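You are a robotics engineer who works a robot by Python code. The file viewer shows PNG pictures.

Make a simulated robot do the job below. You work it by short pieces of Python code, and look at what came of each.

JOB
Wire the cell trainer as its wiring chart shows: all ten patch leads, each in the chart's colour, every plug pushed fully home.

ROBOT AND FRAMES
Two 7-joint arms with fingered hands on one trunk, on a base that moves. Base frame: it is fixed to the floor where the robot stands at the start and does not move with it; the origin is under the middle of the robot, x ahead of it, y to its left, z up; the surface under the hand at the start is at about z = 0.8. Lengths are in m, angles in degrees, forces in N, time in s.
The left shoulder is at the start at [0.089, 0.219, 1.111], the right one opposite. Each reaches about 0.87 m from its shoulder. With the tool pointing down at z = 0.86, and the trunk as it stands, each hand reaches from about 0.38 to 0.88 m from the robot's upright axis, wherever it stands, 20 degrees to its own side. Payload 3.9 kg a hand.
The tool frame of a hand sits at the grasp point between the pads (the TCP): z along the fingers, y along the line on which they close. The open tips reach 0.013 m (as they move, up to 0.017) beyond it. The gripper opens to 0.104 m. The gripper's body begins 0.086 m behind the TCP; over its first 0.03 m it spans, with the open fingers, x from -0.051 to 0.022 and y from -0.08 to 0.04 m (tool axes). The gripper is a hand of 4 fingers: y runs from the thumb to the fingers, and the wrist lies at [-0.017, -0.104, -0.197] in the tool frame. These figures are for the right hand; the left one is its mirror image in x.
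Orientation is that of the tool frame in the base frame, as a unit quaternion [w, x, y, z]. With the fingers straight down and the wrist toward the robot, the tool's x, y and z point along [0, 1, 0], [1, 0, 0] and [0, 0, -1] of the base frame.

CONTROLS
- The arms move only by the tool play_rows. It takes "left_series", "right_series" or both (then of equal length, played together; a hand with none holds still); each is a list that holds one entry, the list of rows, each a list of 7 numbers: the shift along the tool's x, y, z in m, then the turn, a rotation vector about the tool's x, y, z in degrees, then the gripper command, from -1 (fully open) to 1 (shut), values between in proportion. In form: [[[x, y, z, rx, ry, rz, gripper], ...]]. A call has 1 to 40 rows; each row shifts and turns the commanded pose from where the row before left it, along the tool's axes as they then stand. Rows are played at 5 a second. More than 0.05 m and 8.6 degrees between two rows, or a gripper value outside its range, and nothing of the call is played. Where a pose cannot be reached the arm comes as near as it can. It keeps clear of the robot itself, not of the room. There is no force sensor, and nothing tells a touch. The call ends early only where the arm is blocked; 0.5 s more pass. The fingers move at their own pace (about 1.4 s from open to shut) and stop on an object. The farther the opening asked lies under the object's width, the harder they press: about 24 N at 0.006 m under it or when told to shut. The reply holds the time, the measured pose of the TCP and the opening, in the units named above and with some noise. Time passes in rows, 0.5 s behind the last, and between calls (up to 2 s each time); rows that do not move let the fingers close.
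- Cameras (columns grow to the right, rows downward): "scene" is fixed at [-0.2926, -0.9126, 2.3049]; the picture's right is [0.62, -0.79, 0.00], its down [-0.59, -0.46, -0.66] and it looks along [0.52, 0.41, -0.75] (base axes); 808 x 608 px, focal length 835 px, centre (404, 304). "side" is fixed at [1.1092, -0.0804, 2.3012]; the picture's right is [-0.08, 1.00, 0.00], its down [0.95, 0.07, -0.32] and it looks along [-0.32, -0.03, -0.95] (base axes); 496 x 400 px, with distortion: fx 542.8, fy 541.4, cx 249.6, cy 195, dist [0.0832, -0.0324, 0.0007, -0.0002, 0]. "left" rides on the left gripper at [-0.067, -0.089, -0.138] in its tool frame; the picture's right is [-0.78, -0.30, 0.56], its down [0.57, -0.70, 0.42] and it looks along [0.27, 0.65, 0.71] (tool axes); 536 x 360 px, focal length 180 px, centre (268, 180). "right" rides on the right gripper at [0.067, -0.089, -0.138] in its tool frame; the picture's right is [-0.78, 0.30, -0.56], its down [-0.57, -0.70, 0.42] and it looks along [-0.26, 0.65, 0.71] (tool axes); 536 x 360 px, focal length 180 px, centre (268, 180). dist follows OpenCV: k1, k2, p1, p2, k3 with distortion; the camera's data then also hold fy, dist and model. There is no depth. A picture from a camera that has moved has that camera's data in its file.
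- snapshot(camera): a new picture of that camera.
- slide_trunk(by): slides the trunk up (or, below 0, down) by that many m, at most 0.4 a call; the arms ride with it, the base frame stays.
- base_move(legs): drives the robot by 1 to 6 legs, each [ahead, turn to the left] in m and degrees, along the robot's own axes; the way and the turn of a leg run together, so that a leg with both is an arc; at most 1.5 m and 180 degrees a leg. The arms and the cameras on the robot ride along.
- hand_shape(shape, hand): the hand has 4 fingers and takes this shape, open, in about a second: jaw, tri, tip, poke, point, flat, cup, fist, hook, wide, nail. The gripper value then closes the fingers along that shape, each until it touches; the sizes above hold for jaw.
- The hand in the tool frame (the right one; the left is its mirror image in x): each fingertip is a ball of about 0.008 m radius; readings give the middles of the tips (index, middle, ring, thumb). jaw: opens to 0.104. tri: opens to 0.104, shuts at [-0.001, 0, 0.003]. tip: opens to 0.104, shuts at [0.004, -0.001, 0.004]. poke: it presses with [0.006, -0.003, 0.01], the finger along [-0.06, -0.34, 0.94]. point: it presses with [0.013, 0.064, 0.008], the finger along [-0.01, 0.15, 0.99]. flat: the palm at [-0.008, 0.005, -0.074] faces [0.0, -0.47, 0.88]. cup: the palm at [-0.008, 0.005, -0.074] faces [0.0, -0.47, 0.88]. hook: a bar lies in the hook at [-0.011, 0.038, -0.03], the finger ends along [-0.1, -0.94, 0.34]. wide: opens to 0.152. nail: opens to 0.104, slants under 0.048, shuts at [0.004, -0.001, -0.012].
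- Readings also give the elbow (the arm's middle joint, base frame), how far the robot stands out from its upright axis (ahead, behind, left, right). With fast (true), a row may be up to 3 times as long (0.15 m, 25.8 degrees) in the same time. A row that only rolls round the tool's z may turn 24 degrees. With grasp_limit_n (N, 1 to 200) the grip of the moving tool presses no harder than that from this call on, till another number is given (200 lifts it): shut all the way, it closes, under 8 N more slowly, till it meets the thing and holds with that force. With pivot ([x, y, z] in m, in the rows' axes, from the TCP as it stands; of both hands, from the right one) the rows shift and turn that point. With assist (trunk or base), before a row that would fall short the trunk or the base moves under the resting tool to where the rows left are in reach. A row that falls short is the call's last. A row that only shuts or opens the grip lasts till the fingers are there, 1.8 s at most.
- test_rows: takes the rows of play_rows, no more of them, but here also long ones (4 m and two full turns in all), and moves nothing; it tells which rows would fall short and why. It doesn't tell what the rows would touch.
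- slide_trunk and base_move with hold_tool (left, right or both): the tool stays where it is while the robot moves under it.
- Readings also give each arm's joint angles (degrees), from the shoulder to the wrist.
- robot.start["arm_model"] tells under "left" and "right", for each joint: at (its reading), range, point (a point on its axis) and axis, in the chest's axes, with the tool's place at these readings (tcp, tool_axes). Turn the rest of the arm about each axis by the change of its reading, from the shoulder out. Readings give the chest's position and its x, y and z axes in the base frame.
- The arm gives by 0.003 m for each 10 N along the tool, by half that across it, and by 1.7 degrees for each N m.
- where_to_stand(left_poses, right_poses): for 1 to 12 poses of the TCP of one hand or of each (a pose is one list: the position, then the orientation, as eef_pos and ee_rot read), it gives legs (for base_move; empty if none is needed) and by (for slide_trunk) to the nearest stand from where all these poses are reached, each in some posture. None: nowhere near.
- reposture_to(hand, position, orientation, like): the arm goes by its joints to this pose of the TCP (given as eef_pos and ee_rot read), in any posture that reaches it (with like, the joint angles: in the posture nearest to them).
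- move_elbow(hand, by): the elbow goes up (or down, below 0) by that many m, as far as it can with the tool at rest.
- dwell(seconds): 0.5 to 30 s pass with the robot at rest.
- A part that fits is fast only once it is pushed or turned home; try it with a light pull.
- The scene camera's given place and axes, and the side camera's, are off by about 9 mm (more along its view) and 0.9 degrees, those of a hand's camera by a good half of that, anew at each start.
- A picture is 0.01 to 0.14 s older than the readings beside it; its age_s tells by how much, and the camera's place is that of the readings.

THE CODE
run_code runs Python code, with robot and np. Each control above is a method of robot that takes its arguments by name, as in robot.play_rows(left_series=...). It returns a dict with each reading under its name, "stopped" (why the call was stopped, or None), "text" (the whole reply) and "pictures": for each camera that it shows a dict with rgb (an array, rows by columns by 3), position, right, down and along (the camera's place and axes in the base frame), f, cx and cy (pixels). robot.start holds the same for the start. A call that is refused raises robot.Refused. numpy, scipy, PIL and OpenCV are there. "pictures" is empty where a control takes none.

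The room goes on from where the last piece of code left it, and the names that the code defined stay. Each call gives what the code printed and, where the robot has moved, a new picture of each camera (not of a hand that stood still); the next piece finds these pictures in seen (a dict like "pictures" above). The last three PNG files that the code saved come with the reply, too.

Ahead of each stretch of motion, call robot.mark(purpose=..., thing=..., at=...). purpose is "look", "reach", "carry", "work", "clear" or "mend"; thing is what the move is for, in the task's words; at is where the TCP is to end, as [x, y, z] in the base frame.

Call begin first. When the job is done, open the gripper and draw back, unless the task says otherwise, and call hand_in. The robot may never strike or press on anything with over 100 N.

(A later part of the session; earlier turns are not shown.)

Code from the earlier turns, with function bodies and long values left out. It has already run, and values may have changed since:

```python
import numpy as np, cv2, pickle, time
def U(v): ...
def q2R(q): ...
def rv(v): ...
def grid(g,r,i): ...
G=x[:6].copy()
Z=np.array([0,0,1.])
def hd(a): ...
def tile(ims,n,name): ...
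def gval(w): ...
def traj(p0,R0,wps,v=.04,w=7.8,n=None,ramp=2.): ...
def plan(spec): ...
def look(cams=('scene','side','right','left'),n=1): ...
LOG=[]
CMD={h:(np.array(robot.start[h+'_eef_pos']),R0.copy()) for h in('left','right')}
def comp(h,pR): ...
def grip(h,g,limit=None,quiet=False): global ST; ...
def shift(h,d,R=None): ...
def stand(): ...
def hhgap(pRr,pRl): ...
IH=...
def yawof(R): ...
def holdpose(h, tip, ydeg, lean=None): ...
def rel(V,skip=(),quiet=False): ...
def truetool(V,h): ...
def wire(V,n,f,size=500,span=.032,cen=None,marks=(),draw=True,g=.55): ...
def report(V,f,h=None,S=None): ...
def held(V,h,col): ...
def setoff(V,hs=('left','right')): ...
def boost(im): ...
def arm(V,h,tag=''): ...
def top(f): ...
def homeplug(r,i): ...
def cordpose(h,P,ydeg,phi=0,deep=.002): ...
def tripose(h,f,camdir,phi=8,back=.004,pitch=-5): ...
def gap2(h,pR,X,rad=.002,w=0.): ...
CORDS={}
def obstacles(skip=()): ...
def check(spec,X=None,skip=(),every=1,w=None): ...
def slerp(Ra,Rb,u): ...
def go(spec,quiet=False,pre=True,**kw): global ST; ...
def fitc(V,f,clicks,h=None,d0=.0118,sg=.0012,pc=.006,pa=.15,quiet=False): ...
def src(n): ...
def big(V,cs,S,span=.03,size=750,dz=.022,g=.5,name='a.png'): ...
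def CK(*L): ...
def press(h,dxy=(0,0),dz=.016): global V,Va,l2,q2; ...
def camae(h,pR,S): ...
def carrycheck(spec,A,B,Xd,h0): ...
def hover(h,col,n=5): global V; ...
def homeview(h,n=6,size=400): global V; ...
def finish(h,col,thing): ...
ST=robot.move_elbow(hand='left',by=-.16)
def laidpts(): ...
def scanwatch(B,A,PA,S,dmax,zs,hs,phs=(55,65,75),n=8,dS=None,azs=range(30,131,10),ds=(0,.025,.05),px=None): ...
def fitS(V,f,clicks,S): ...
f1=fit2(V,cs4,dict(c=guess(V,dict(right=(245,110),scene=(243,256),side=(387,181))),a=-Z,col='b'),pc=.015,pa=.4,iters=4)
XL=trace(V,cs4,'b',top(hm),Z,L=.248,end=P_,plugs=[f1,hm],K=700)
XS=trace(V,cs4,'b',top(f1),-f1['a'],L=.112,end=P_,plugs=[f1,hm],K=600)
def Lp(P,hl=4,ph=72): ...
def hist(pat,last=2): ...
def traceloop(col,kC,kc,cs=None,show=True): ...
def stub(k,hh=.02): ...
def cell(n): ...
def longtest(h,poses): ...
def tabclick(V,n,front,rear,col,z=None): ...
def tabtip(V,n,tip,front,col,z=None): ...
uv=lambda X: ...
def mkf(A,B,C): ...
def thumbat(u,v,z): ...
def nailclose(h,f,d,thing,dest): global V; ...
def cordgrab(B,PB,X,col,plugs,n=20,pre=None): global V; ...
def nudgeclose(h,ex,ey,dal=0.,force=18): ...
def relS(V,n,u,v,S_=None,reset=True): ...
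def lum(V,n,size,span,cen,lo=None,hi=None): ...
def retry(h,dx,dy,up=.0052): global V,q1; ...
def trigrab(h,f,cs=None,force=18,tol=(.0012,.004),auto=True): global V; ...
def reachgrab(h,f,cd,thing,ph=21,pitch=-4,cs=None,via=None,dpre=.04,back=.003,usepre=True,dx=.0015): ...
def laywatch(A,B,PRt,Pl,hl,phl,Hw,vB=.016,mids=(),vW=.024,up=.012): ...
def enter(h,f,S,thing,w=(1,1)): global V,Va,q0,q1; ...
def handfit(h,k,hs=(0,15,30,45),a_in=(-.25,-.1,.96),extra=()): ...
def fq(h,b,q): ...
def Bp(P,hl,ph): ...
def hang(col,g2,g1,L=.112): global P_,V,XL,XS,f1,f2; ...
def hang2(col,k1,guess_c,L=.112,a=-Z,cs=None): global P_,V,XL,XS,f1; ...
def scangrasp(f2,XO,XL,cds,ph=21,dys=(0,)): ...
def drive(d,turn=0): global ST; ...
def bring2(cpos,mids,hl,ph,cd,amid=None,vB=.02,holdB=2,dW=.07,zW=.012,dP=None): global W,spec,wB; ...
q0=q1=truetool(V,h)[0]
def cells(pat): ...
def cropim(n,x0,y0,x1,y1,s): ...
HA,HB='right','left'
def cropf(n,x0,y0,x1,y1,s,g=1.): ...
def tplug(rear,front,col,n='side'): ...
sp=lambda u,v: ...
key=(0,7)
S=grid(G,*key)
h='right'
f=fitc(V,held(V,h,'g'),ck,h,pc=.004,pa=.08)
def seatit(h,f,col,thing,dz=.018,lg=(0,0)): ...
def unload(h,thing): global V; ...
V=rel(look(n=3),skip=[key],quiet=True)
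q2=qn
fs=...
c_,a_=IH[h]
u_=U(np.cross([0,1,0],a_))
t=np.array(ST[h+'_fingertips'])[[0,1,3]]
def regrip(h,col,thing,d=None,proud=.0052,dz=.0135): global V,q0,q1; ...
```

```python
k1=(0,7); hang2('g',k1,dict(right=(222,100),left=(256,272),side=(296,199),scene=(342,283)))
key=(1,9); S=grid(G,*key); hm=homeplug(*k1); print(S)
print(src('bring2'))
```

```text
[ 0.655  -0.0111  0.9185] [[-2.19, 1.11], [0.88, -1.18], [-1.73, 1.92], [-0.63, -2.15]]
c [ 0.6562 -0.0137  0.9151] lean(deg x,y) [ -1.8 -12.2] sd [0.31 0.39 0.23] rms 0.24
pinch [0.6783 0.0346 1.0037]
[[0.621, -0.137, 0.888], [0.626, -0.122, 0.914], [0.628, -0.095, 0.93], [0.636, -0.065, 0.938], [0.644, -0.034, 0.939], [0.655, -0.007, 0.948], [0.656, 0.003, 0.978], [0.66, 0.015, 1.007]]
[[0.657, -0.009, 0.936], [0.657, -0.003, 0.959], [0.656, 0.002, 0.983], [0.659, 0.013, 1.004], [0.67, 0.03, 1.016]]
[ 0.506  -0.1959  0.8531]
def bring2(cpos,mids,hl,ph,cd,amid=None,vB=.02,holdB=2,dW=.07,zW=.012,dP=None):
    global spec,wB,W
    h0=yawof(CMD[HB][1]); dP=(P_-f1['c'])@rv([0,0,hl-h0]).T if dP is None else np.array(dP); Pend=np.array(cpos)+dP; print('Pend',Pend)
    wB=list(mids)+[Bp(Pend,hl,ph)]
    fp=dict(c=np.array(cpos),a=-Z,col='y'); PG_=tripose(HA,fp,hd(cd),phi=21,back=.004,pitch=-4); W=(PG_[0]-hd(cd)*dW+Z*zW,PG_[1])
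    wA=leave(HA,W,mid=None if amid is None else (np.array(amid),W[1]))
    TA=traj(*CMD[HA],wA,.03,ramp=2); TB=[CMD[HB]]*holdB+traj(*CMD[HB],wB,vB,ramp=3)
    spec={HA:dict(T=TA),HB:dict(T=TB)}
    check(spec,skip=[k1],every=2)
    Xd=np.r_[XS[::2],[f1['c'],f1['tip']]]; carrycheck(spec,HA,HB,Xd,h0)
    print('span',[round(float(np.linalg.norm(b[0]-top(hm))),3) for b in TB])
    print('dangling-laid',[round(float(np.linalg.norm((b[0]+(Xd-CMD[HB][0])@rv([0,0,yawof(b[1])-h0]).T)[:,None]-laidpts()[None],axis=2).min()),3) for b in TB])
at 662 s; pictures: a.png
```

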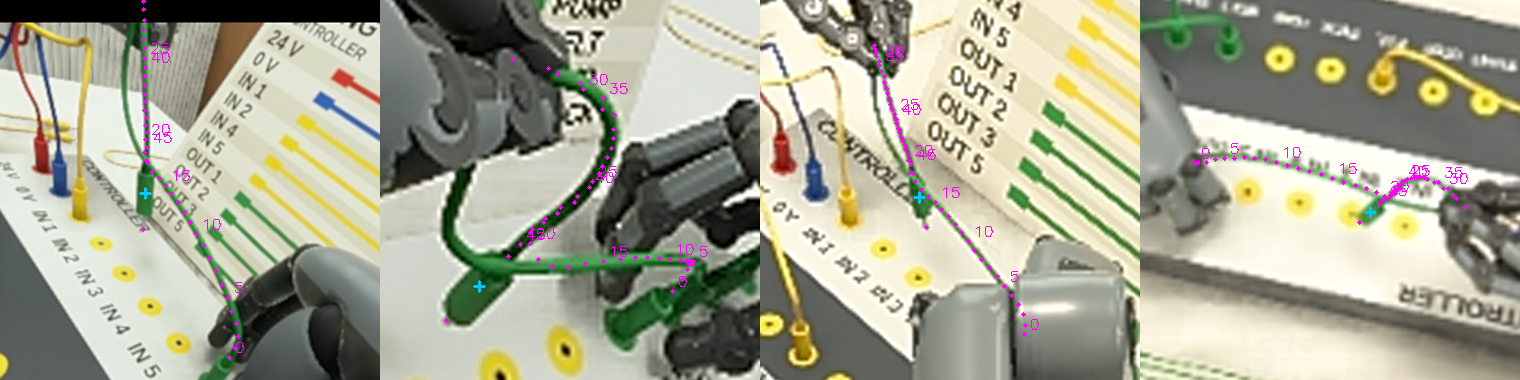

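```python
IH['right']=(np.array([-.002,.0008,.0068]),U([-.27,-.1,.96]))
for hdg in(18,26,34):
    PRt=holdpose('right',S+[0,0,.007],hdg); print(hdg,camae('right',PRt,S),gap2('right',PRt,obstacles(()),.006,.004),{c:gap2('right',PRt,CORDS[c],.002,.004) for c in('11-8','9-10','8-7')})
PRt=holdpose('right',S+[0,0,.007],26)
res=scanwatch('left','right',PRt,S,.17,(.95,.97,.99,1.01),range(-50,41,10),n=8,ds=(0,.025,.05,.075),azs=range(40,181,10))
for P in([.455,-.145,.965],[.47,-.14,.975],[.49,-.135,.98]):
    for hl in(-35,-20,-5):
        for ph in(50,62):
            q=Bp(P,hl,ph); print(P,hl,ph,fq('left',stand(),q),hhgap((PRt[0]+[0,0,.012],PRt[1]),q)[0],gap2('left',q,laidpts(),.003,.022)[0])
```

```text
18 (np.float64(-176.51639656885024), np.float64(59.236277426849306)) (14.4, (9, 0)) {'11-8': (13.0, (3, 38)), '9-10': (-3.3, (28, 6)), '8-7': (-4.3, (14, 11))}
26 (np.float64(-168.5163965688502), np.float64(59.236277426849306)) (13.9, (9, 0)) {'11-8': (15.3, (10, 48)), '9-10': (-0.4, (27, 7)), '8-7': (-6.3, (24, 14))}
34 (np.float64(-160.5163965688502), np.float64(59.236277426849306)) (13.6, (9, 0)) {'11-8': (12.8, (11, 47)), '9-10': (2.5, (27, 7)), '8-7': (-7.9, (24, 13))}
[0.479, -0.04, 0.95] 0 75 gap 0.125 az 114 daz 77 el 34 los 0.007 0.006 0.1 px [295.0, 249.0] short 99 99 laid 21.5
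[0.479, -0.04, 0.95] -10 75 gap 0.123 az 110 daz 82 el 33 los 0.004 0.006 0.1 px [287.0, 236.0] short 99 99 laid 14.2
[0.452, -0.047, 0.95] -10 75 gap 0.127 az 115 daz 77 el 33 los 0.004 0.006 0.1 px [278.0, 224.0] short 99 99 laid 37.8
[0.452, -0.047, 0.95] -20 75 gap 0.126 az 110 daz 81 el 33 los 0.007 0.006 0.1 px [269.0, 213.0] short 99 99 laid 28.2
[0.452, -0.047, 0.95] 0 75 gap 0.129 az 120 daz 72 el 33 los 0.004 0.006 0.1 px [287.0, 236.0] short 99 99 laid 47.1
[0.427, -0.059, 0.95] -10 75 gap 0.131 az 120 daz 71 el 33 los 0.007 0.007 0.1 px [269.0, 213.0] short 99 99 laid 60.9
[0.479, -0.04, 0.95] 10 75 gap 0.128 az 119 daz 72 el 35 los 0.014 0.005 0.1 px [301.0, 265.0] short 99 99 laid 28.5
[0.461, -0.073, 0.95] -20 75 gap 0.099 az 110 daz 81 el 35 los 0.006 0.005 0.1 px [263.0, 219.0] short 99 99 laid 18.3
[0.455, -0.145, 0.965] -35 50  20 0.033 29.7
[0.455, -0.145, 0.965] -35 62  23 0.035 28.9
[0.455, -0.145, 0.965] -20 50  17 0.041 31.5
[0.455, -0.145, 0.965] -20 62  18 0.044 30.2
[0.455, -0.145, 0.965] -5 50  16 0.049 34.2
[0.455, -0.145, 0.965] -5 62  18 0.049 32.6
[0.47, -0.14, 0.975] -35 50  21 0.034 38.3
[0.47, -0.14, 0.975] -35 62  24 0.035 34.1
[0.47, -0.14, 0.975] -20 50  17 0.041 40.2
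[0.47, -0.14, 0.975] -20 62  18 0.041 38.8
[0.47, -0.14, 0.975] -5 50  16 0.042 42.6
[0.47, -0.14, 0.975] -5 62  17 0.043 41.0
[0.49, -0.135, 0.98] -35 50  24 0.033 38.2
[0.49, -0.135, 0.98] -35 62  27 0.033 37.7
[0.49, -0.135, 0.98] -20 50  19 0.033 38.9
[0.49, -0.135, 0.98] -20 62  20 0.034 38.1
[0.49, -0.135, 0.98] -5 50  17 0.035 40.7
[0.49, -0.135, 0.98] -5 62  18 0.036 39.5
at 662 s; pictures: none, as the robot has not moved
```

```python
cpos=np.array([.50,-.172,.978]); hl=-20; cd=108; h0=yawof(CMD[HB][1]); Pend=cpos+[.03,.046,.092]
wB=[Bp([.662,.0,1.07],-20,72),Bp([.63,-.075,1.112],-20,68),Bp([.575,-.105,1.105],-20,66),Bp(Pend,hl,66)]
fp=dict(c=cpos,a=-Z,col='g'); PG_=tripose(HA,fp,hd(cd),phi=21,back=.004,pitch=-4); W=(PG_[0]-hd(cd)*.065+Z*.035,PG_[1])
pr,Rr=CMD[HA]
wA=[(pr+[0,-.001,.03],Rr,.014),(pr+[-.002,-.008,.085],Rr),(np.array([.585,-.195,1.025]),slerp(Rr,W[1],.6)),W]
TA=traj(*CMD[HA],wA,.028,ramp=2); TB=[CMD[HB]]*4+traj(*CMD[HB],wB,.02,ramp=3)
spec={HA:dict(T=TA),HB:dict(T=TB)}
check(spec,skip=[k1],every=2,X=XL[:14])
Xd=np.r_[XS[::2],[f1['c'],f1['tip']]]; carrycheck(spec,HA,HB,Xd,h0)
print('span',[round(float(np.linalg.norm(b[0]-top(hm))),3) for b in TB])
print('dangling-laid',[round(float(np.linalg.norm((b[0]+(Xd-CMD[HB][0])@rv([0,0,yawof(b[1])-h0]).T)[:,None]-laidpts()[None],axis=2).min()),3) for b in TB])
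```

```text
0 hh  159 | r [ 0.622 -0.137  0.878] floor 12.5 chart 107 plugs 14.6 cord (15.3, (9, 0)) laid (-11.3, (35, 269)) | l [0.682 0.036 1.004] floor 115.3 chart 121 plugs 91.4 cord (106.3, (18, 13)) laid (15.3, (36, 167))
 2 hh  151 | r [ 0.622 -0.139  0.908] floor 41.7 chart 121 plugs 22.2 cord (3.6, (9, 3)) laid (-6.1, (27, 270)) | l [0.682 0.036 1.004] floor 115.3 chart 121 plugs 91.4 cord (106.3, (18, 13)) laid (15.3, (36, 167))
 4 hh  147 | r [ 0.619 -0.148  0.969] floor 103.1 chart 153 plugs 69.5 cord (42.4, (9, 6)) laid (20.5, (29, 268)) | l [0.681 0.035 1.008] floor 119.0 chart 124 plugs 94.7 cord (106.9, (18, 13)) laid (18.6, (36, 168))
 6 hh  179 | r [ 0.594 -0.185  1.021] floor 154.8 chart 195 plugs 117.7 cord (106.7, (9, 5)) laid (43.4, (18, 268)) | l [0.675 0.024 1.035] floor 146.9 chart 142 plugs 120.4 cord (113.1, (18, 13)) laid (38.7, (29, 219))
 8 hh  204 | r [ 0.551 -0.219  1.024] floor 157.5 chart 229 plugs 124.6 cord (139.5, (9, 5)) laid (33.4, (18, 258)) | l [0.663 0.003 1.068] floor 181.1 chart 166 plugs 151.0 cord (124.4, (18, 13)) laid (64.0, (29, 219))
10 hh  199 | r [ 0.52  -0.234  1.021] floor 154.0 chart 252 plugs 117.9 cord (160.7, (9, 4)) laid (38.7, (18, 256)) | l [ 0.651 -0.029  1.094] floor 208.4 chart 186 plugs 180.1 cord (136.9, (18, 13)) laid (93.3, (35, 219))
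12 hh  164 | r [ 0.52  -0.234  1.021] floor 154.0 chart 252 plugs 117.9 cord (160.7, (9, 4)) laid (38.7, (18, 256)) | l [ 0.636 -0.067  1.112] floor 227.6 chart 205 plugs 207.6 cord (144.6, (31, 13)) laid (118.7, (36, 219))
14 hh  134 | r [ 0.52  -0.234  1.021] floor 154.0 chart 252 plugs 117.9 cord (160.7, (9, 4)) laid (38.7, (18, 256)) | l [ 0.607 -0.091  1.111] floor 228.2 chart 227 plugs 213.7 cord (140.0, (31, 13)) laid (131.5, (35, 219))
16 hh  104 | r [ 0.52  -0.234  1.021] floor 154.0 chart 252 plugs 117.9 cord (160.7, (9, 4)) laid (38.7, (18, 256)) | l [ 0.568 -0.109  1.104] floor 221.6 chart 255 plugs 202.5 cord (138.1, (31, 12)) laid (145.3, (35, 219))
18 hh   80 | r [ 0.52  -0.234  1.021] floor 154.0 chart 252 plugs 117.9 cord (160.7, (9, 4)) laid (38.7, (18, 256)) | l [ 0.54  -0.122  1.082] floor 199.7 chart 267 plugs 174.1 cord (127.5, (31, 10)) laid (133.0, (18, 243))
20 hh   73 | r [ 0.52  -0.234  1.021] floor 154.0 chart 252 plugs 117.9 cord (160.7, (9, 4)) laid (38.7, (18, 256)) | l [ 0.53  -0.126  1.071] floor 188.8 chart 270 plugs 160.3 cord (122.1, (31, 9)) laid (120.8, (18, 243))
21 rows: every row is in reach
dangling gap, span, hands [(90.6, 222, 159), (92.7, 217, 156), (97.8, 208, 151), (107.3, 199, 145), (119.0, 197, 147), (137.3, 208, 161), (154.5, 224, 179), (162.0, 237, 191), (168.9, 252, 204), (169.6, 261, 209), (155.0, 254, 199), (132.9, 238, 181), (112.1, 223, 164), (95.5, 208, 149), (79.5, 191, 134), (64.8, 173, 119), (53.8, 158, 104), (46.2, 142, 90), (44.3, 129, 80), (44.6, 122, 75), (45.2, 119, 73)]
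span [0.216, 0.216, 0.216, 0.216, 0.217, 0.22, 0.224, 0.228, 0.231, 0.232, 0.234, 0.235, 0.234, 0.231, 0.228, 0.226, 0.224, 0.218, 0.211, 0.206, 0.204]
dangling-laid [0.049, 0.049, 0.049, 0.049, 0.052, 0.06, 0.075, 0.088, 0.103, 0.107, 0.102, 0.089, 0.079, 0.073, 0.074, 0.064, 0.053, 0.044, 0.039, 0.039, 0.04]
at 662 s; pictures: scene, side
```

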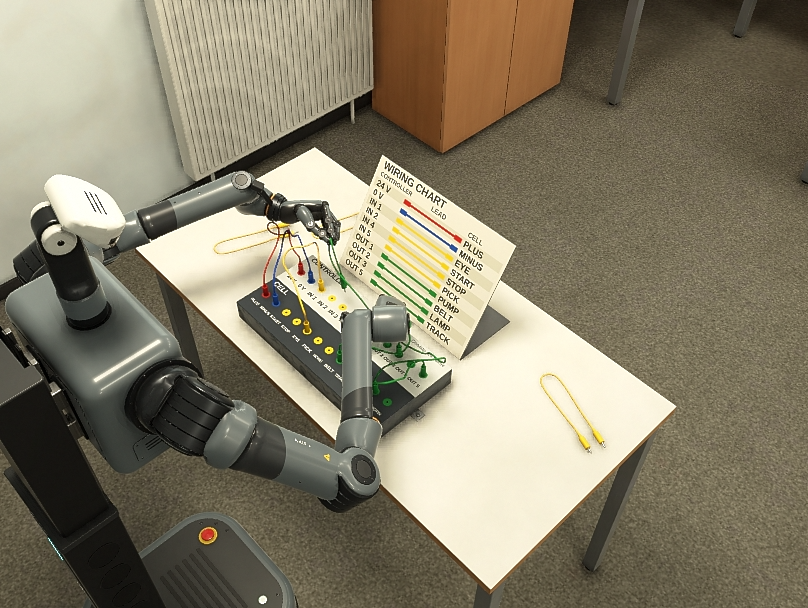

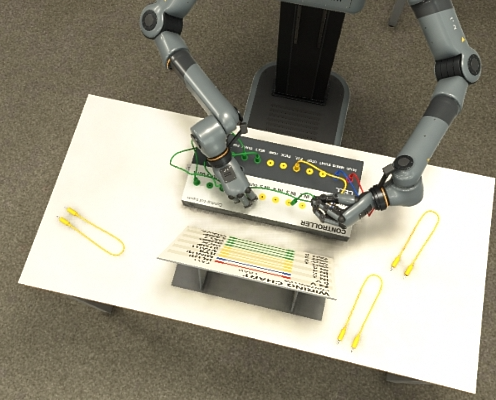

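```python
wB=[Bp([.662,-.005,1.062],-20,72),Bp([.63,-.078,1.101],-20,68),Bp([.575,-.106,1.098],-20,66),Bp(Pend,hl,66)]
TB=[CMD[HB]]*4+traj(*CMD[HB],wB,.02,ramp=3); spec[HB]=dict(T=TB); print(max(np.linalg.norm(b[0]-top(hm)) for b in TB))
robot.mark(purpose='carry',thing='green lead, second plug to PUMP',at=[float(x) for x in wB[-1][0]])
go(spec); hang2('g',k1,[.50,-.172,.978])
```

```text
0.2233126056240872
21 rows, clock 667.1
  right [ 0.5177 -0.2322  1.0232] err [-2.2  2.1  2.4] w 0.0269 q [14, 65, -16, 130, 72, -59, 29]
  left [ 0.5269 -0.1238  1.074 ] err [-3.   2.6  3.1] w 0.0002 q [26, 47, -42, 128, 46, -33, 82]
c [ 0.5055 -0.1677  0.9754] lean(deg x,y) [-3.4 -8.1] sd [0.31 0.38 0.34] rms 0.31
pinch [ 0.5269 -0.1263  1.0712]
[[0.621, -0.137, 0.888], [0.617, -0.13, 0.919], [0.604, -0.113, 0.942], [0.586, -0.095, 0.962], [0.572, -0.085, 0.988], [0.565, -0.087, 1.017], [0.549, -0.104, 1.039], [0.532, -0.122, 1.059]]
[[0.507, -0.165, 0.997], [0.507, -0.162, 1.021], [0.507, -0.157, 1.044], [0.509, -0.15, 1.067], [0.516, -0.135, 1.082]]
at 668 s; pictures: scene, right, left, side, a.png
```

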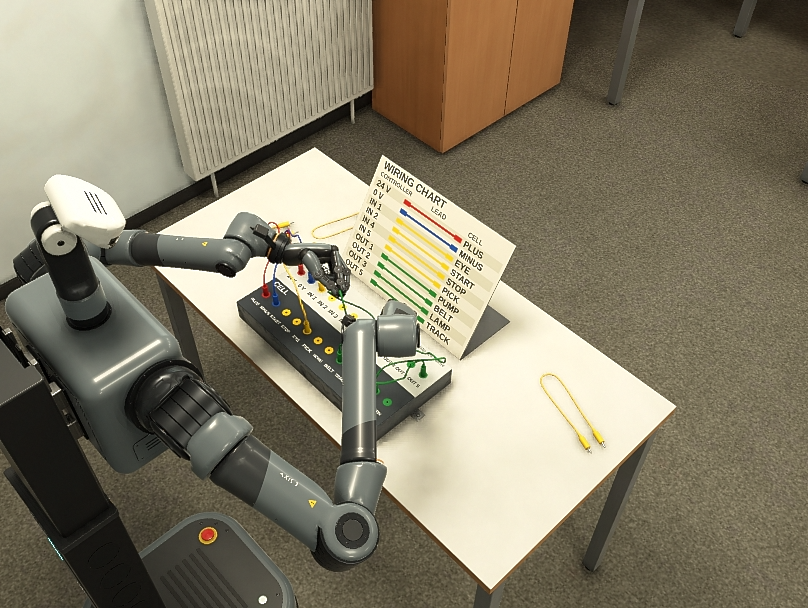

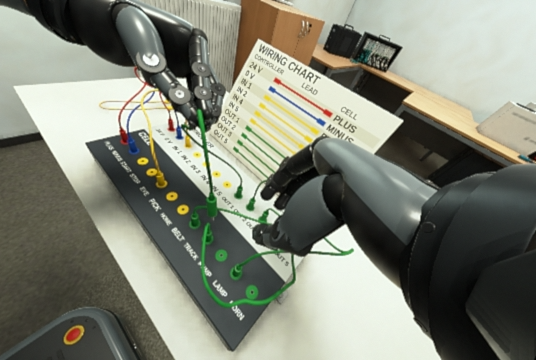

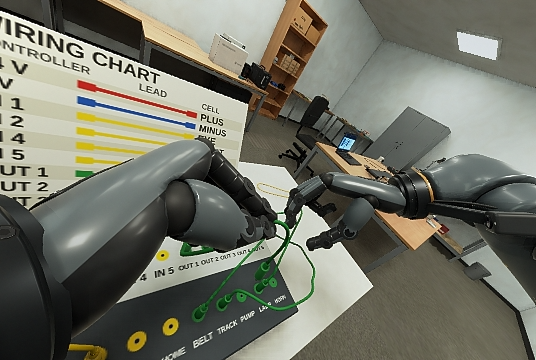

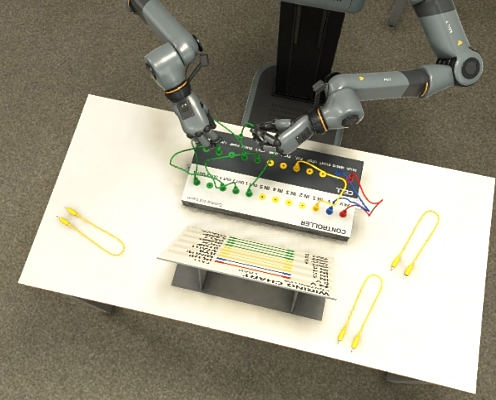

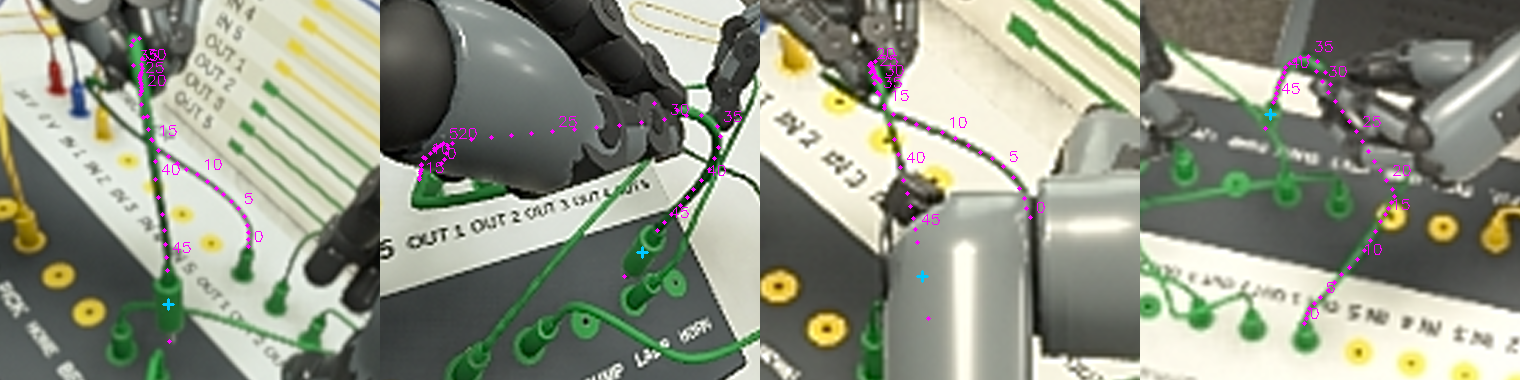

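```python
q=tripose('right',f1,hd(108),phi=21,back=.003,pitch=-4); print(hhgap(q,CMD['left']),gap2('right',q,XL,.002,.03),fq('right',stand(),q))
assert hhgap(q,CMD['left'])[0]>.011
fg,ok,e,al=reachgrab('right',f1,108,'second green plug',dpre=.035,cs=['right','left'],dx=0)
V=rel(look(n=1),quiet=True); V=rel(look(n=6),quiet=True); setoff(V); big(V,['right','left'],fg['c'],span=.026,dz=0)
```

```text
(0.017, (4, 0)) (23.3, (40, 31))  14
laid 23.0 hands 0.018
c [ 0.503  -0.1677  0.9759] lean(deg x,y) [-6.4 -7.6] sd [0.46 0.38 0.43] rms 0.19
   in hand c [-1.8 -3.   6.4] a [-0.334 -0.115  0.935] tips along [-8.5 -2.3 -1.8] dist [26.3 27.4 21.1]
axis off centre mm [ 0.1 -2.6] tips along -2.9
closed [[8.4, 10.2, 4.6], [-10.7, 7.1, 3.5], [-0.3, -13.9, 3.0]]
at 671 s; pictures: scene, right, side, c.png, a.png
```

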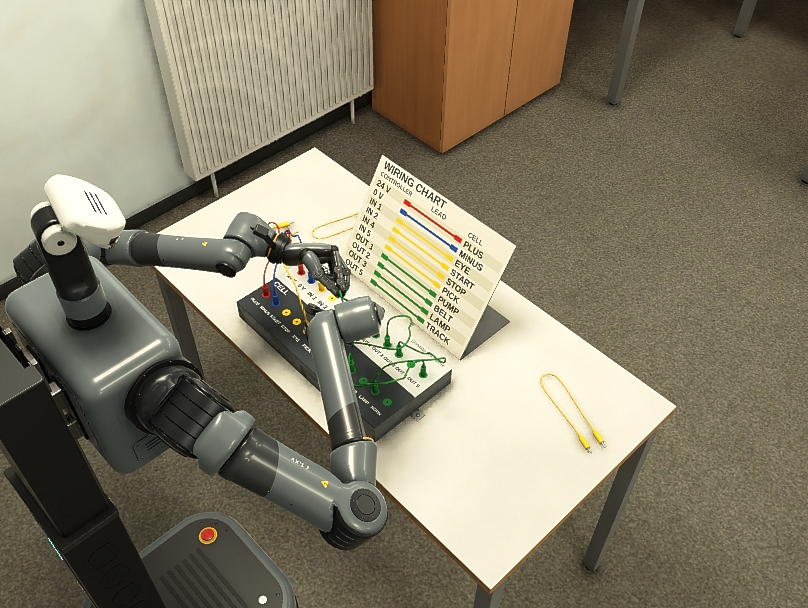

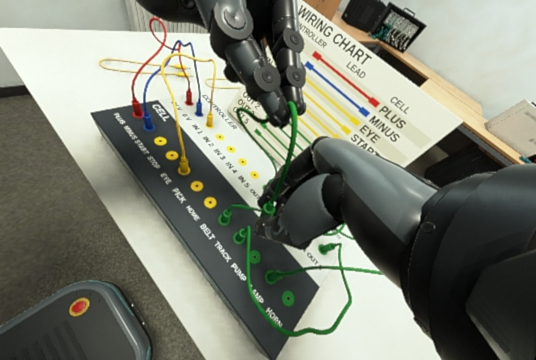

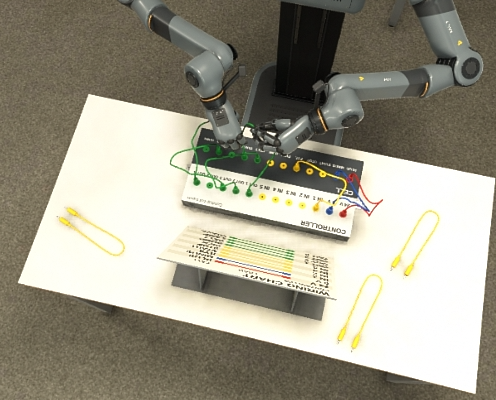

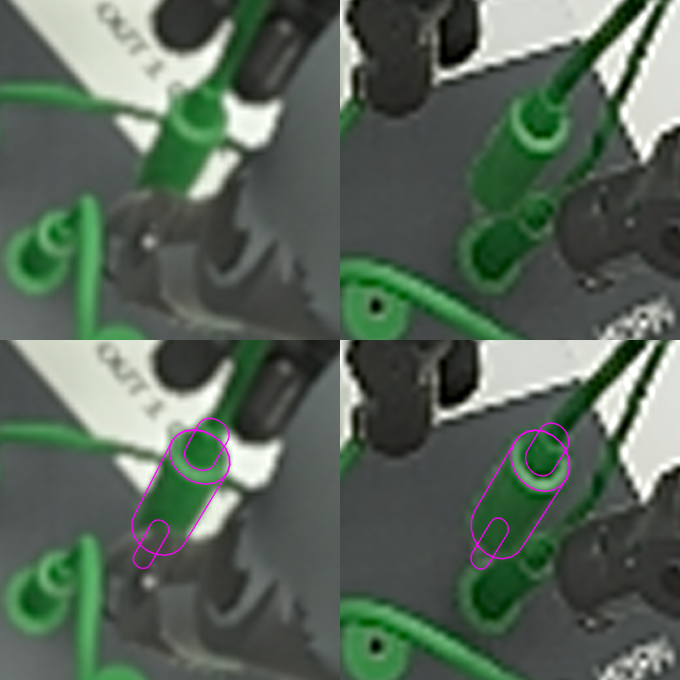

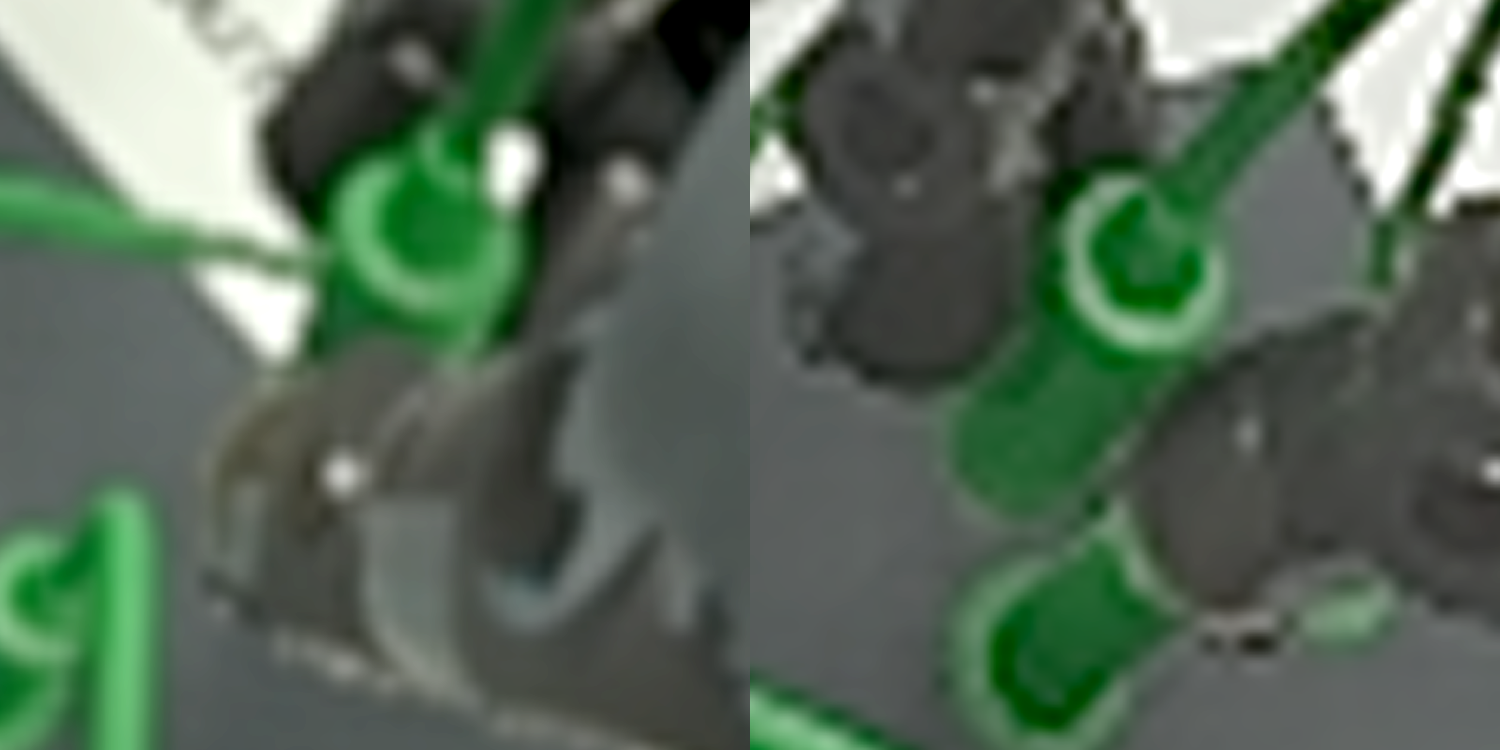

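```python
print(np.round(np.array(V[h]['st'][h+'_fingertips'])[[0,1,3]]*1e3,1).tolist())
ck=CK(('right','ring',352,215,.4),('right','ring',380,270,.4),('right','ring',435,298,.4),('right','ring',497,265,.5),('right','ring',385,165,.5),('right','edge',312,320,.6),
      ('left','ring',1075,245,.4),('left','ring',1100,310,.4),('left','ring',1160,337,.4),('left','ring',1212,285,.4),('left','ring',1115,185,.5),('left','edge',985,380,.5),('left','edge',1110,455,.5),('left','fring',955,455,.6),('left','fring',1010,518,.6))
f=fitc(V,held(V,h,'g'),ck,h,pc=.005,pa=.2); report(V,f,h)
tile([boost(wire(V,n_,f,600,.026,cen=fg['c'],g=.5)) for n_ in('right','left')],2,'b.png')
PRt=holdpose(h,S+[0,0,.007],27); Hw=Bp([.452,-.047,.952],-10,75)
spec=laywatch(HA,HB,PRt,[.468,-.138,.972],-20,54,Hw,vB=.012,mids=[Bp([.445,-.085,.985],-14,66)])
check(spec,every=2); pp=plan(spec); print([round(float(np.linalg.norm(b[0]-(a[0]+a[1]@(IH[h][0]-IH[h][1]*.022)))),3) for a,b in zip(pp[HA][0],pp[HB][0])],min(hhgap(a,b)[0] for a,b in zip(pp[HA][0],pp[HB][0])))
```

```text
[[8.4, 10.2, 4.6], [-10.7, 7.1, 3.5], [-0.3, -13.9, 3.0]]
  residuals [('r', 'ring', [0.2]), ('r', 'ring', [-0.1]), ('r', 'ring', [0.1]), ('r', 'ring', [-0.1]), ('r', 'ring', [0.5]), ('r', 'edge', [-0.8]), ('l', 'ring', [-0.1]), ('l', 'ring', [-0.1]), ('l', 'ring', [0.0]), ('l', 'ring', [-0.2]), ('l', 'ring', [0.0]), ('l', 'edge', [-0.6]), ('l', 'edge', [-0.7]), ('l', 'fring', [0.5]), ('l', 'fring', [0.3])]
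c [ 0.5057 -0.1665  0.9754] lean(deg x,y) [ -4.8 -10.3] sd [0.81 0.92 0.54] rms 0.71
   in hand c [-1.2 -0.3  7.1] a [-0.385 -0.102  0.917] tips along [-7.1 -0.4 -2.7] dist [12.6 12.5 14. ]
 0 hh   18 | l [ 0.528 -0.127  1.068] floor 186.3 chart 270 plugs 157.4 laid (118.1, (18, 243)) | r [ 0.509 -0.169  0.978] floor 110.4 chart 248 plugs 75.0 laid (29.6, (18, 244))
 2 hh   18 | l [ 0.516 -0.129  1.049] floor 169.0 chart 272 plugs 137.6 laid (100.0, (18, 243)) | r [ 0.509 -0.174  0.966] floor 98.2 chart 241 plugs 64.2 laid (19.7, (18, 244))
 4 hh   24 | l [ 0.502 -0.132  1.027] floor 149.2 chart 274 plugs 115.5 laid (81.3, (18, 242)) | r [ 0.509 -0.18   0.952] floor 84.3 chart 233 plugs 53.0 laid (9.7, (19, 245))
 6 hh   35 | l [ 0.488 -0.134  1.006] floor 129.5 chart 275 plugs 94.2 laid (66.6, (18, 242)) | r [ 0.509 -0.185  0.938] floor 70.3 chart 224 plugs 41.2 laid (-3.1, (31, 250))
 8 hh   45 | l [ 0.475 -0.137  0.984] floor 109.8 chart 277 plugs 74.2 laid (50.8, (18, 44)) | r [ 0.509 -0.191  0.924] floor 56.4 chart 216 plugs 30.8 laid (-8.9, (32, 251))
10 hh   53 | l [ 0.468 -0.139  0.973] floor 100.0 chart 278 plugs 65.1 laid (42.5, (18, 44)) | r [ 0.509 -0.196  0.91 ] floor 42.5 chart 207 plugs 23.2 laid (-8.1, (33, 252))
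12 hh   57 | l [ 0.468 -0.139  0.973] floor 100.0 chart 278 plugs 65.1 laid (39.1, (18, 44)) | r [ 0.509 -0.199  0.903] floor 35.6 chart 203 plugs 18.5 laid (-8.3, (23, 248))
14 hh   57 | l [ 0.47  -0.137  0.977] floor 104.1 chart 278 plugs 69.1 laid (43.3, (18, 44)) | r [ 0.509 -0.199  0.902] floor 34.6 chart 203 plugs 17.9 laid (-9.1, (24, 249))
16 hh   74 | l [ 0.474 -0.119  0.993] floor 120.3 chart 284 plugs 87.0 laid (62.4, (18, 240)) | r [ 0.509 -0.199  0.895] floor 27.6 chart 199 plugs 14.0 laid (-8.9, (14, 246))
18 hh  118 | l [ 0.445 -0.084  0.985] floor 103.0 chart 309 plugs 89.1 laid (67.3, (34, 194)) | r [ 0.509 -0.199  0.891] floor 23.6 chart 197 plugs 12.1 laid (-9.5, (25, 249))
20 hh  134 | l [ 0.45  -0.052  0.958] floor 70.5 chart 295 plugs 56.9 laid (41.9, (33, 193)) | r [ 0.509 -0.199  0.891] floor 23.6 chart 197 plugs 12.1 laid (-9.5, (25, 249))
21 hh  136 | l [ 0.452 -0.047  0.953] floor 64.3 chart 291 plugs 51.4 laid (38.4, (33, 192)) | r [ 0.509 -0.199  0.891] floor 23.6 chart 197 plugs 12.1 laid (-9.5, (25, 249))
22 rows: every row is in reach
[0.087, 0.084, 0.08, 0.078, 0.076, 0.074, 0.074, 0.075, 0.076, 0.079, 0.084, 0.089, 0.09, 0.09, 0.094, 0.105, 0.119, 0.135, 0.152, 0.16, 0.165, 0.167] 0.018
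at 671 s; pictures: scene, side, b.png
```

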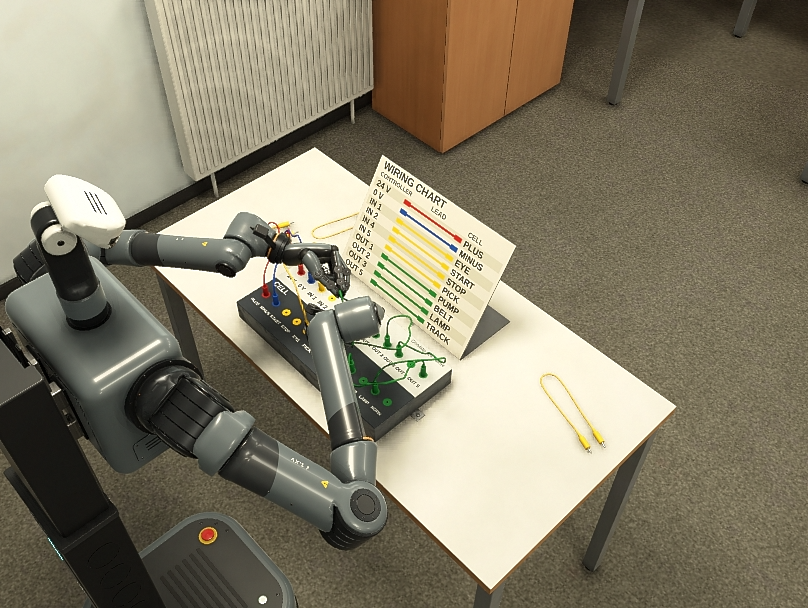

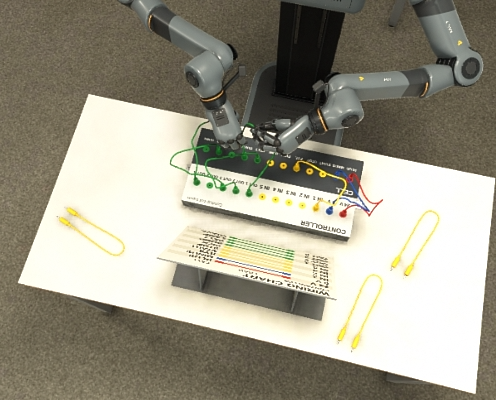

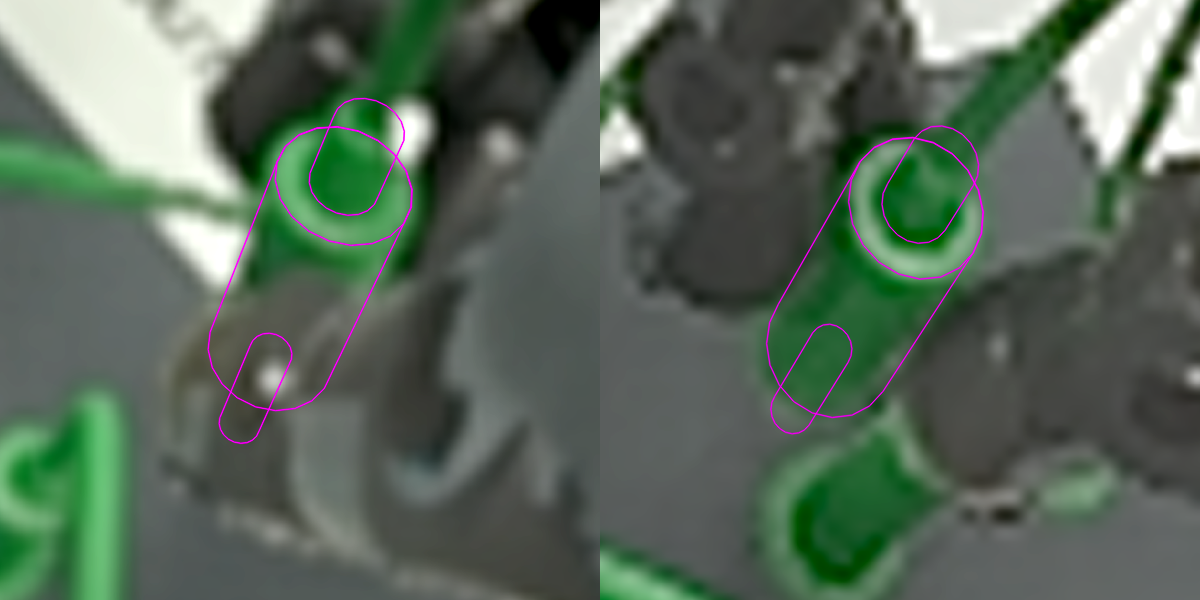

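```python
def laywatch(A,B,PRt,Pl,hl,phl,Hw,vB=.016,mids=(),vW=.024,up=(0,0,.012),amids=()):
    Lay=cordpose(B,np.array(Pl),hl,phl,deep=.004); pr,Rr=CMD[A]
    TB=traj(*CMD[B],[Lay],vB,ramp=2); n=len(TB); TB+=[TB[-1]]*3
    back=(Lay[0]-Lay[1][:,2]*.028+Z*.004,Lay[1]); TB+=traj(*Lay,[back+(.014,)]+list(mids)+[Hw],vW,ramp=2)
    Pu=comp(A,(PRt[0]+np.array(up),PRt[1])); TA=traj(pr,Rr,list(amids)+[Pu],n=n+2); TA+=[TA[-1]]*1; TA+=traj(*TA[-1],[comp(A,PRt)],.004,ramp=2)
    return {B:dict(T=TB,gs=[1.]*n+[gval(.022)]),A:dict(T=TA)}
spec=laywatch(HA,HB,PRt,[.464,-.138,.972],-20,54,Hw,vB=.012,mids=[Bp([.445,-.085,.985],-14,66)],up=(-.009,-.002,.009),amids=[(PRt[0]+[-.009,.002,.05],slerp(CMD[h][1],PRt[1],.7))])
pp=plan(spec); print([(gap2('right',a,CORDS['8-7'],.002,.004)[0],gap2('right',a,CORDS['11-8'],.002,.004)[0],gap2('right',a,CORDS['9-10'],.002,.004)[0],gap2('right',a,obstacles(()),.006,.004)[0]) for a in pp[HA][0][::2]])
print([round(float(np.linalg.norm(b[0]-(a[0]+a[1]@(IH[h][0]-IH[h][1]*.022)))),3) for a,b in zip(pp[HA][0],pp[HB][0])],min(hhgap(a,b)[0] for a,b in zip(pp[HA][0],pp[HB][0])))
assert min(hhgap(a,b)[0] for a,b in zip(pp[HA][0],pp[HB][0]))>.012
robot.mark(purpose='carry',thing='green plug over PUMP',at=[float(x) for x in PRt[0]])
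go(spec); hover(h,'g')
```

```text
[(29.7, 47.1, 67.4, 75.8), (26.0, 40.4, 53.3, 69.8), (18.3, 32.6, 37.5, 62.1), (7.8, 23.4, 22.2, 50.8), (2.9, 16.4, 7.6, 36.7), (-3.1, 18.0, -3.7, 23.7), (-2.6, 19.4, -6.5, 18.5), (-3.4, 19.4, -7.4, 17.8), (-6.4, 19.2, -5.3, 13.7), (-9.6, 19.3, -7.6, 12.1), (-9.6, 19.3, -7.6, 12.1)]
[0.087, 0.084, 0.081, 0.078, 0.077, 0.076, 0.075, 0.075, 0.076, 0.079, 0.084, 0.089, 0.091, 0.091, 0.095, 0.106, 0.12, 0.136, 0.153, 0.161, 0.166, 0.167] 0.019
22 rows, clock 675.9
  left [ 0.4506 -0.0469  0.9547] err [-1.4  0.4  1.7] w 0.0231 q [-10, 48, -41, 130, 24, -8, 83]
  right [ 0.5052 -0.198   0.8926] err [-4.1  1.   1.3] w 0.0011 q [12, 58, -31, 120, 70, -46, 10]
left n 1 dt [ 0.63  0.82 -1.13] dr [ 0.01 -0.    0.  ] sd [0.77 1.92 1.19] max px 0.01
right n 6 dt [ 0.4  -0.77 -0.9 ] dr [-0.02 -0.01  0.02] sd [0.37 0.46 0.49] max px 0.28
 right true [ 0.5059 -0.1986  0.8932] minus cmd mm [-3.38  0.41  1.86] deg [-0.14 -0.15 -0.32] tips [[8.4, 10.2, 4.6], [-10.7, 4.1, 3.0], [-0.1, -11.0, 2.7]]
at 676 s; pictures: scene, right, left, side, a.png, b.png
```

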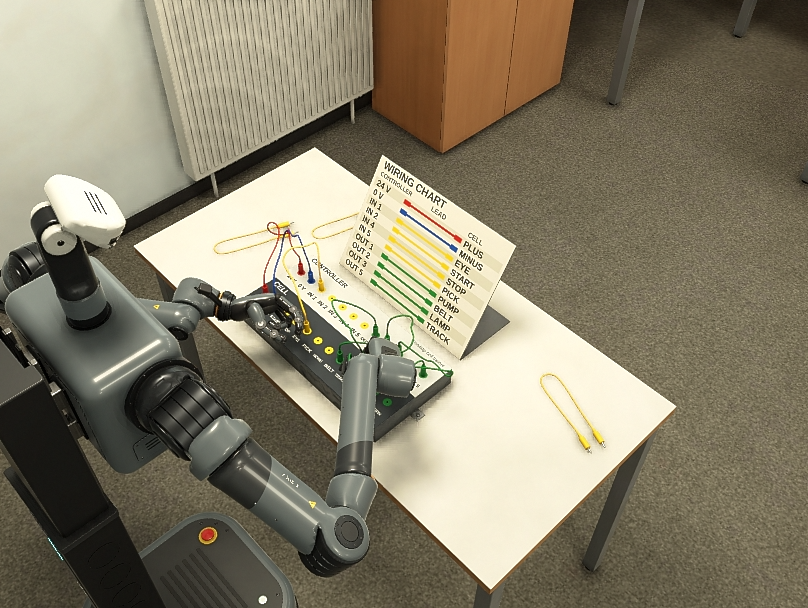

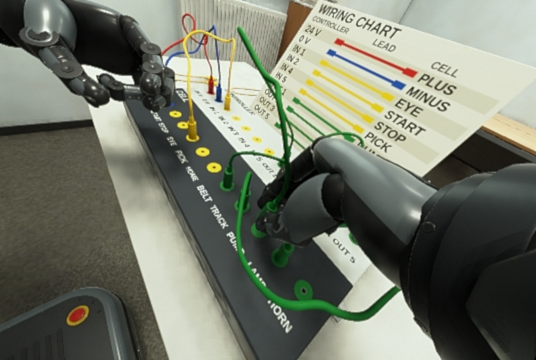

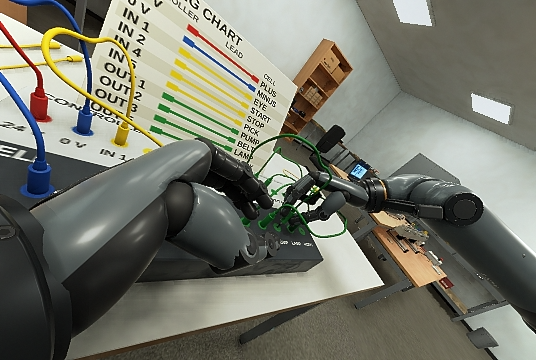

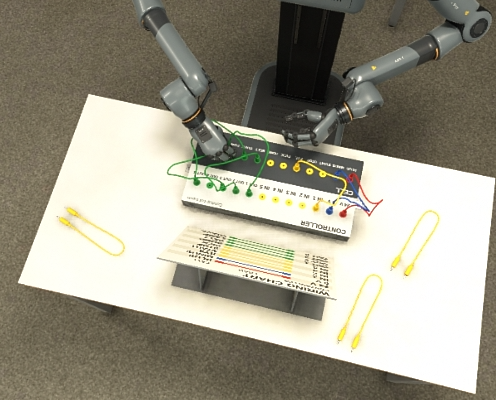

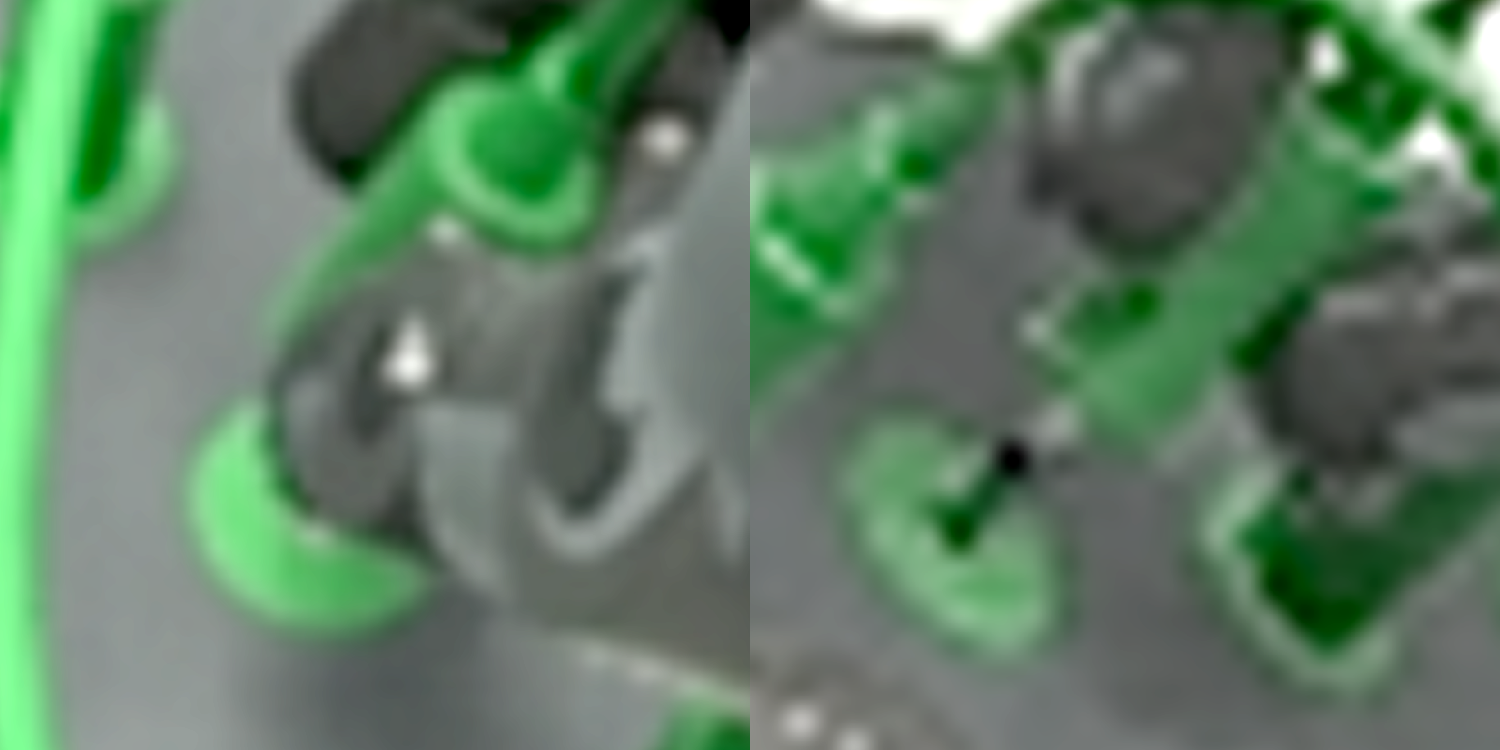

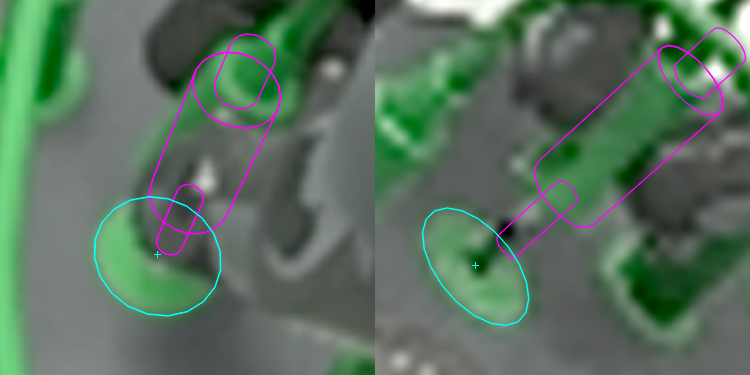

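```python
ck=CK(('right','ring',447,135,.4),('right','ring',470,190,.4),('right','ring',535,227,.4),('right','ring',580,195,.5),('right','ring',485,88,.6),('right','edge',370,190,.5),('right','edge',300,272,.5),('right','top',570,65,1.2),
      ('left','fring',1040,335,.7),('left','fring',1080,400,.6),('left','fring',1125,452,.7),('left','axis',1055,420,.6),('left','tip',1005,462,.8),('left','edge',1190,410,.6),('left','ring',1320,135,.6),('left','ring',1370,175,.7))
f=fitc(V,held(V,h,'g'),ck,h,pc=.004,pa=.15); report(V,f,h,S)
tile([boost(wire(V,n_,f,750,.027,cen=S+[0,0,.02],g=.5,marks=[S])) for n_ in('right','left')],2,'b.png')
```

```text
residuals [('r', 'ring', [-0.2]), ('r', 'ring', [-0.2]), ('r', 'ring', [0.2]), ('r', 'ring', [0.1]), ('r', 'ring', [0.0]), ('r', 'edge', [0.0]), ('r', 'edge', [0.3]), ('r', 'top', [-0.2, 1.6]), ('l', 'fring', [0.1]), ('l', 'fring', [0.2]), ('l', 'fring', [0.6]), ('l', 'axis', [-0.1]), ('l', 'tip', [-0.9, 1.4]), ('l', 'edge', [-0.0]), ('l', 'ring', [0.8]), ('l', 'ring', [0.6])]
c [ 0.5074 -0.1954  0.8866] lean(deg x,y) [-6.6  8.4] sd [0.92 0.78 0.61] rms 0.78
   tip-socket mm [-1.75  4.52  6.88]
   in hand c [-0.6  2.2  7.2] a [-0.206 -0.137  0.969] tips along [-5.4 -2.2 -2.6] dist [11.1 10.9 13.6]
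at 676 s; pictures: b.png
```

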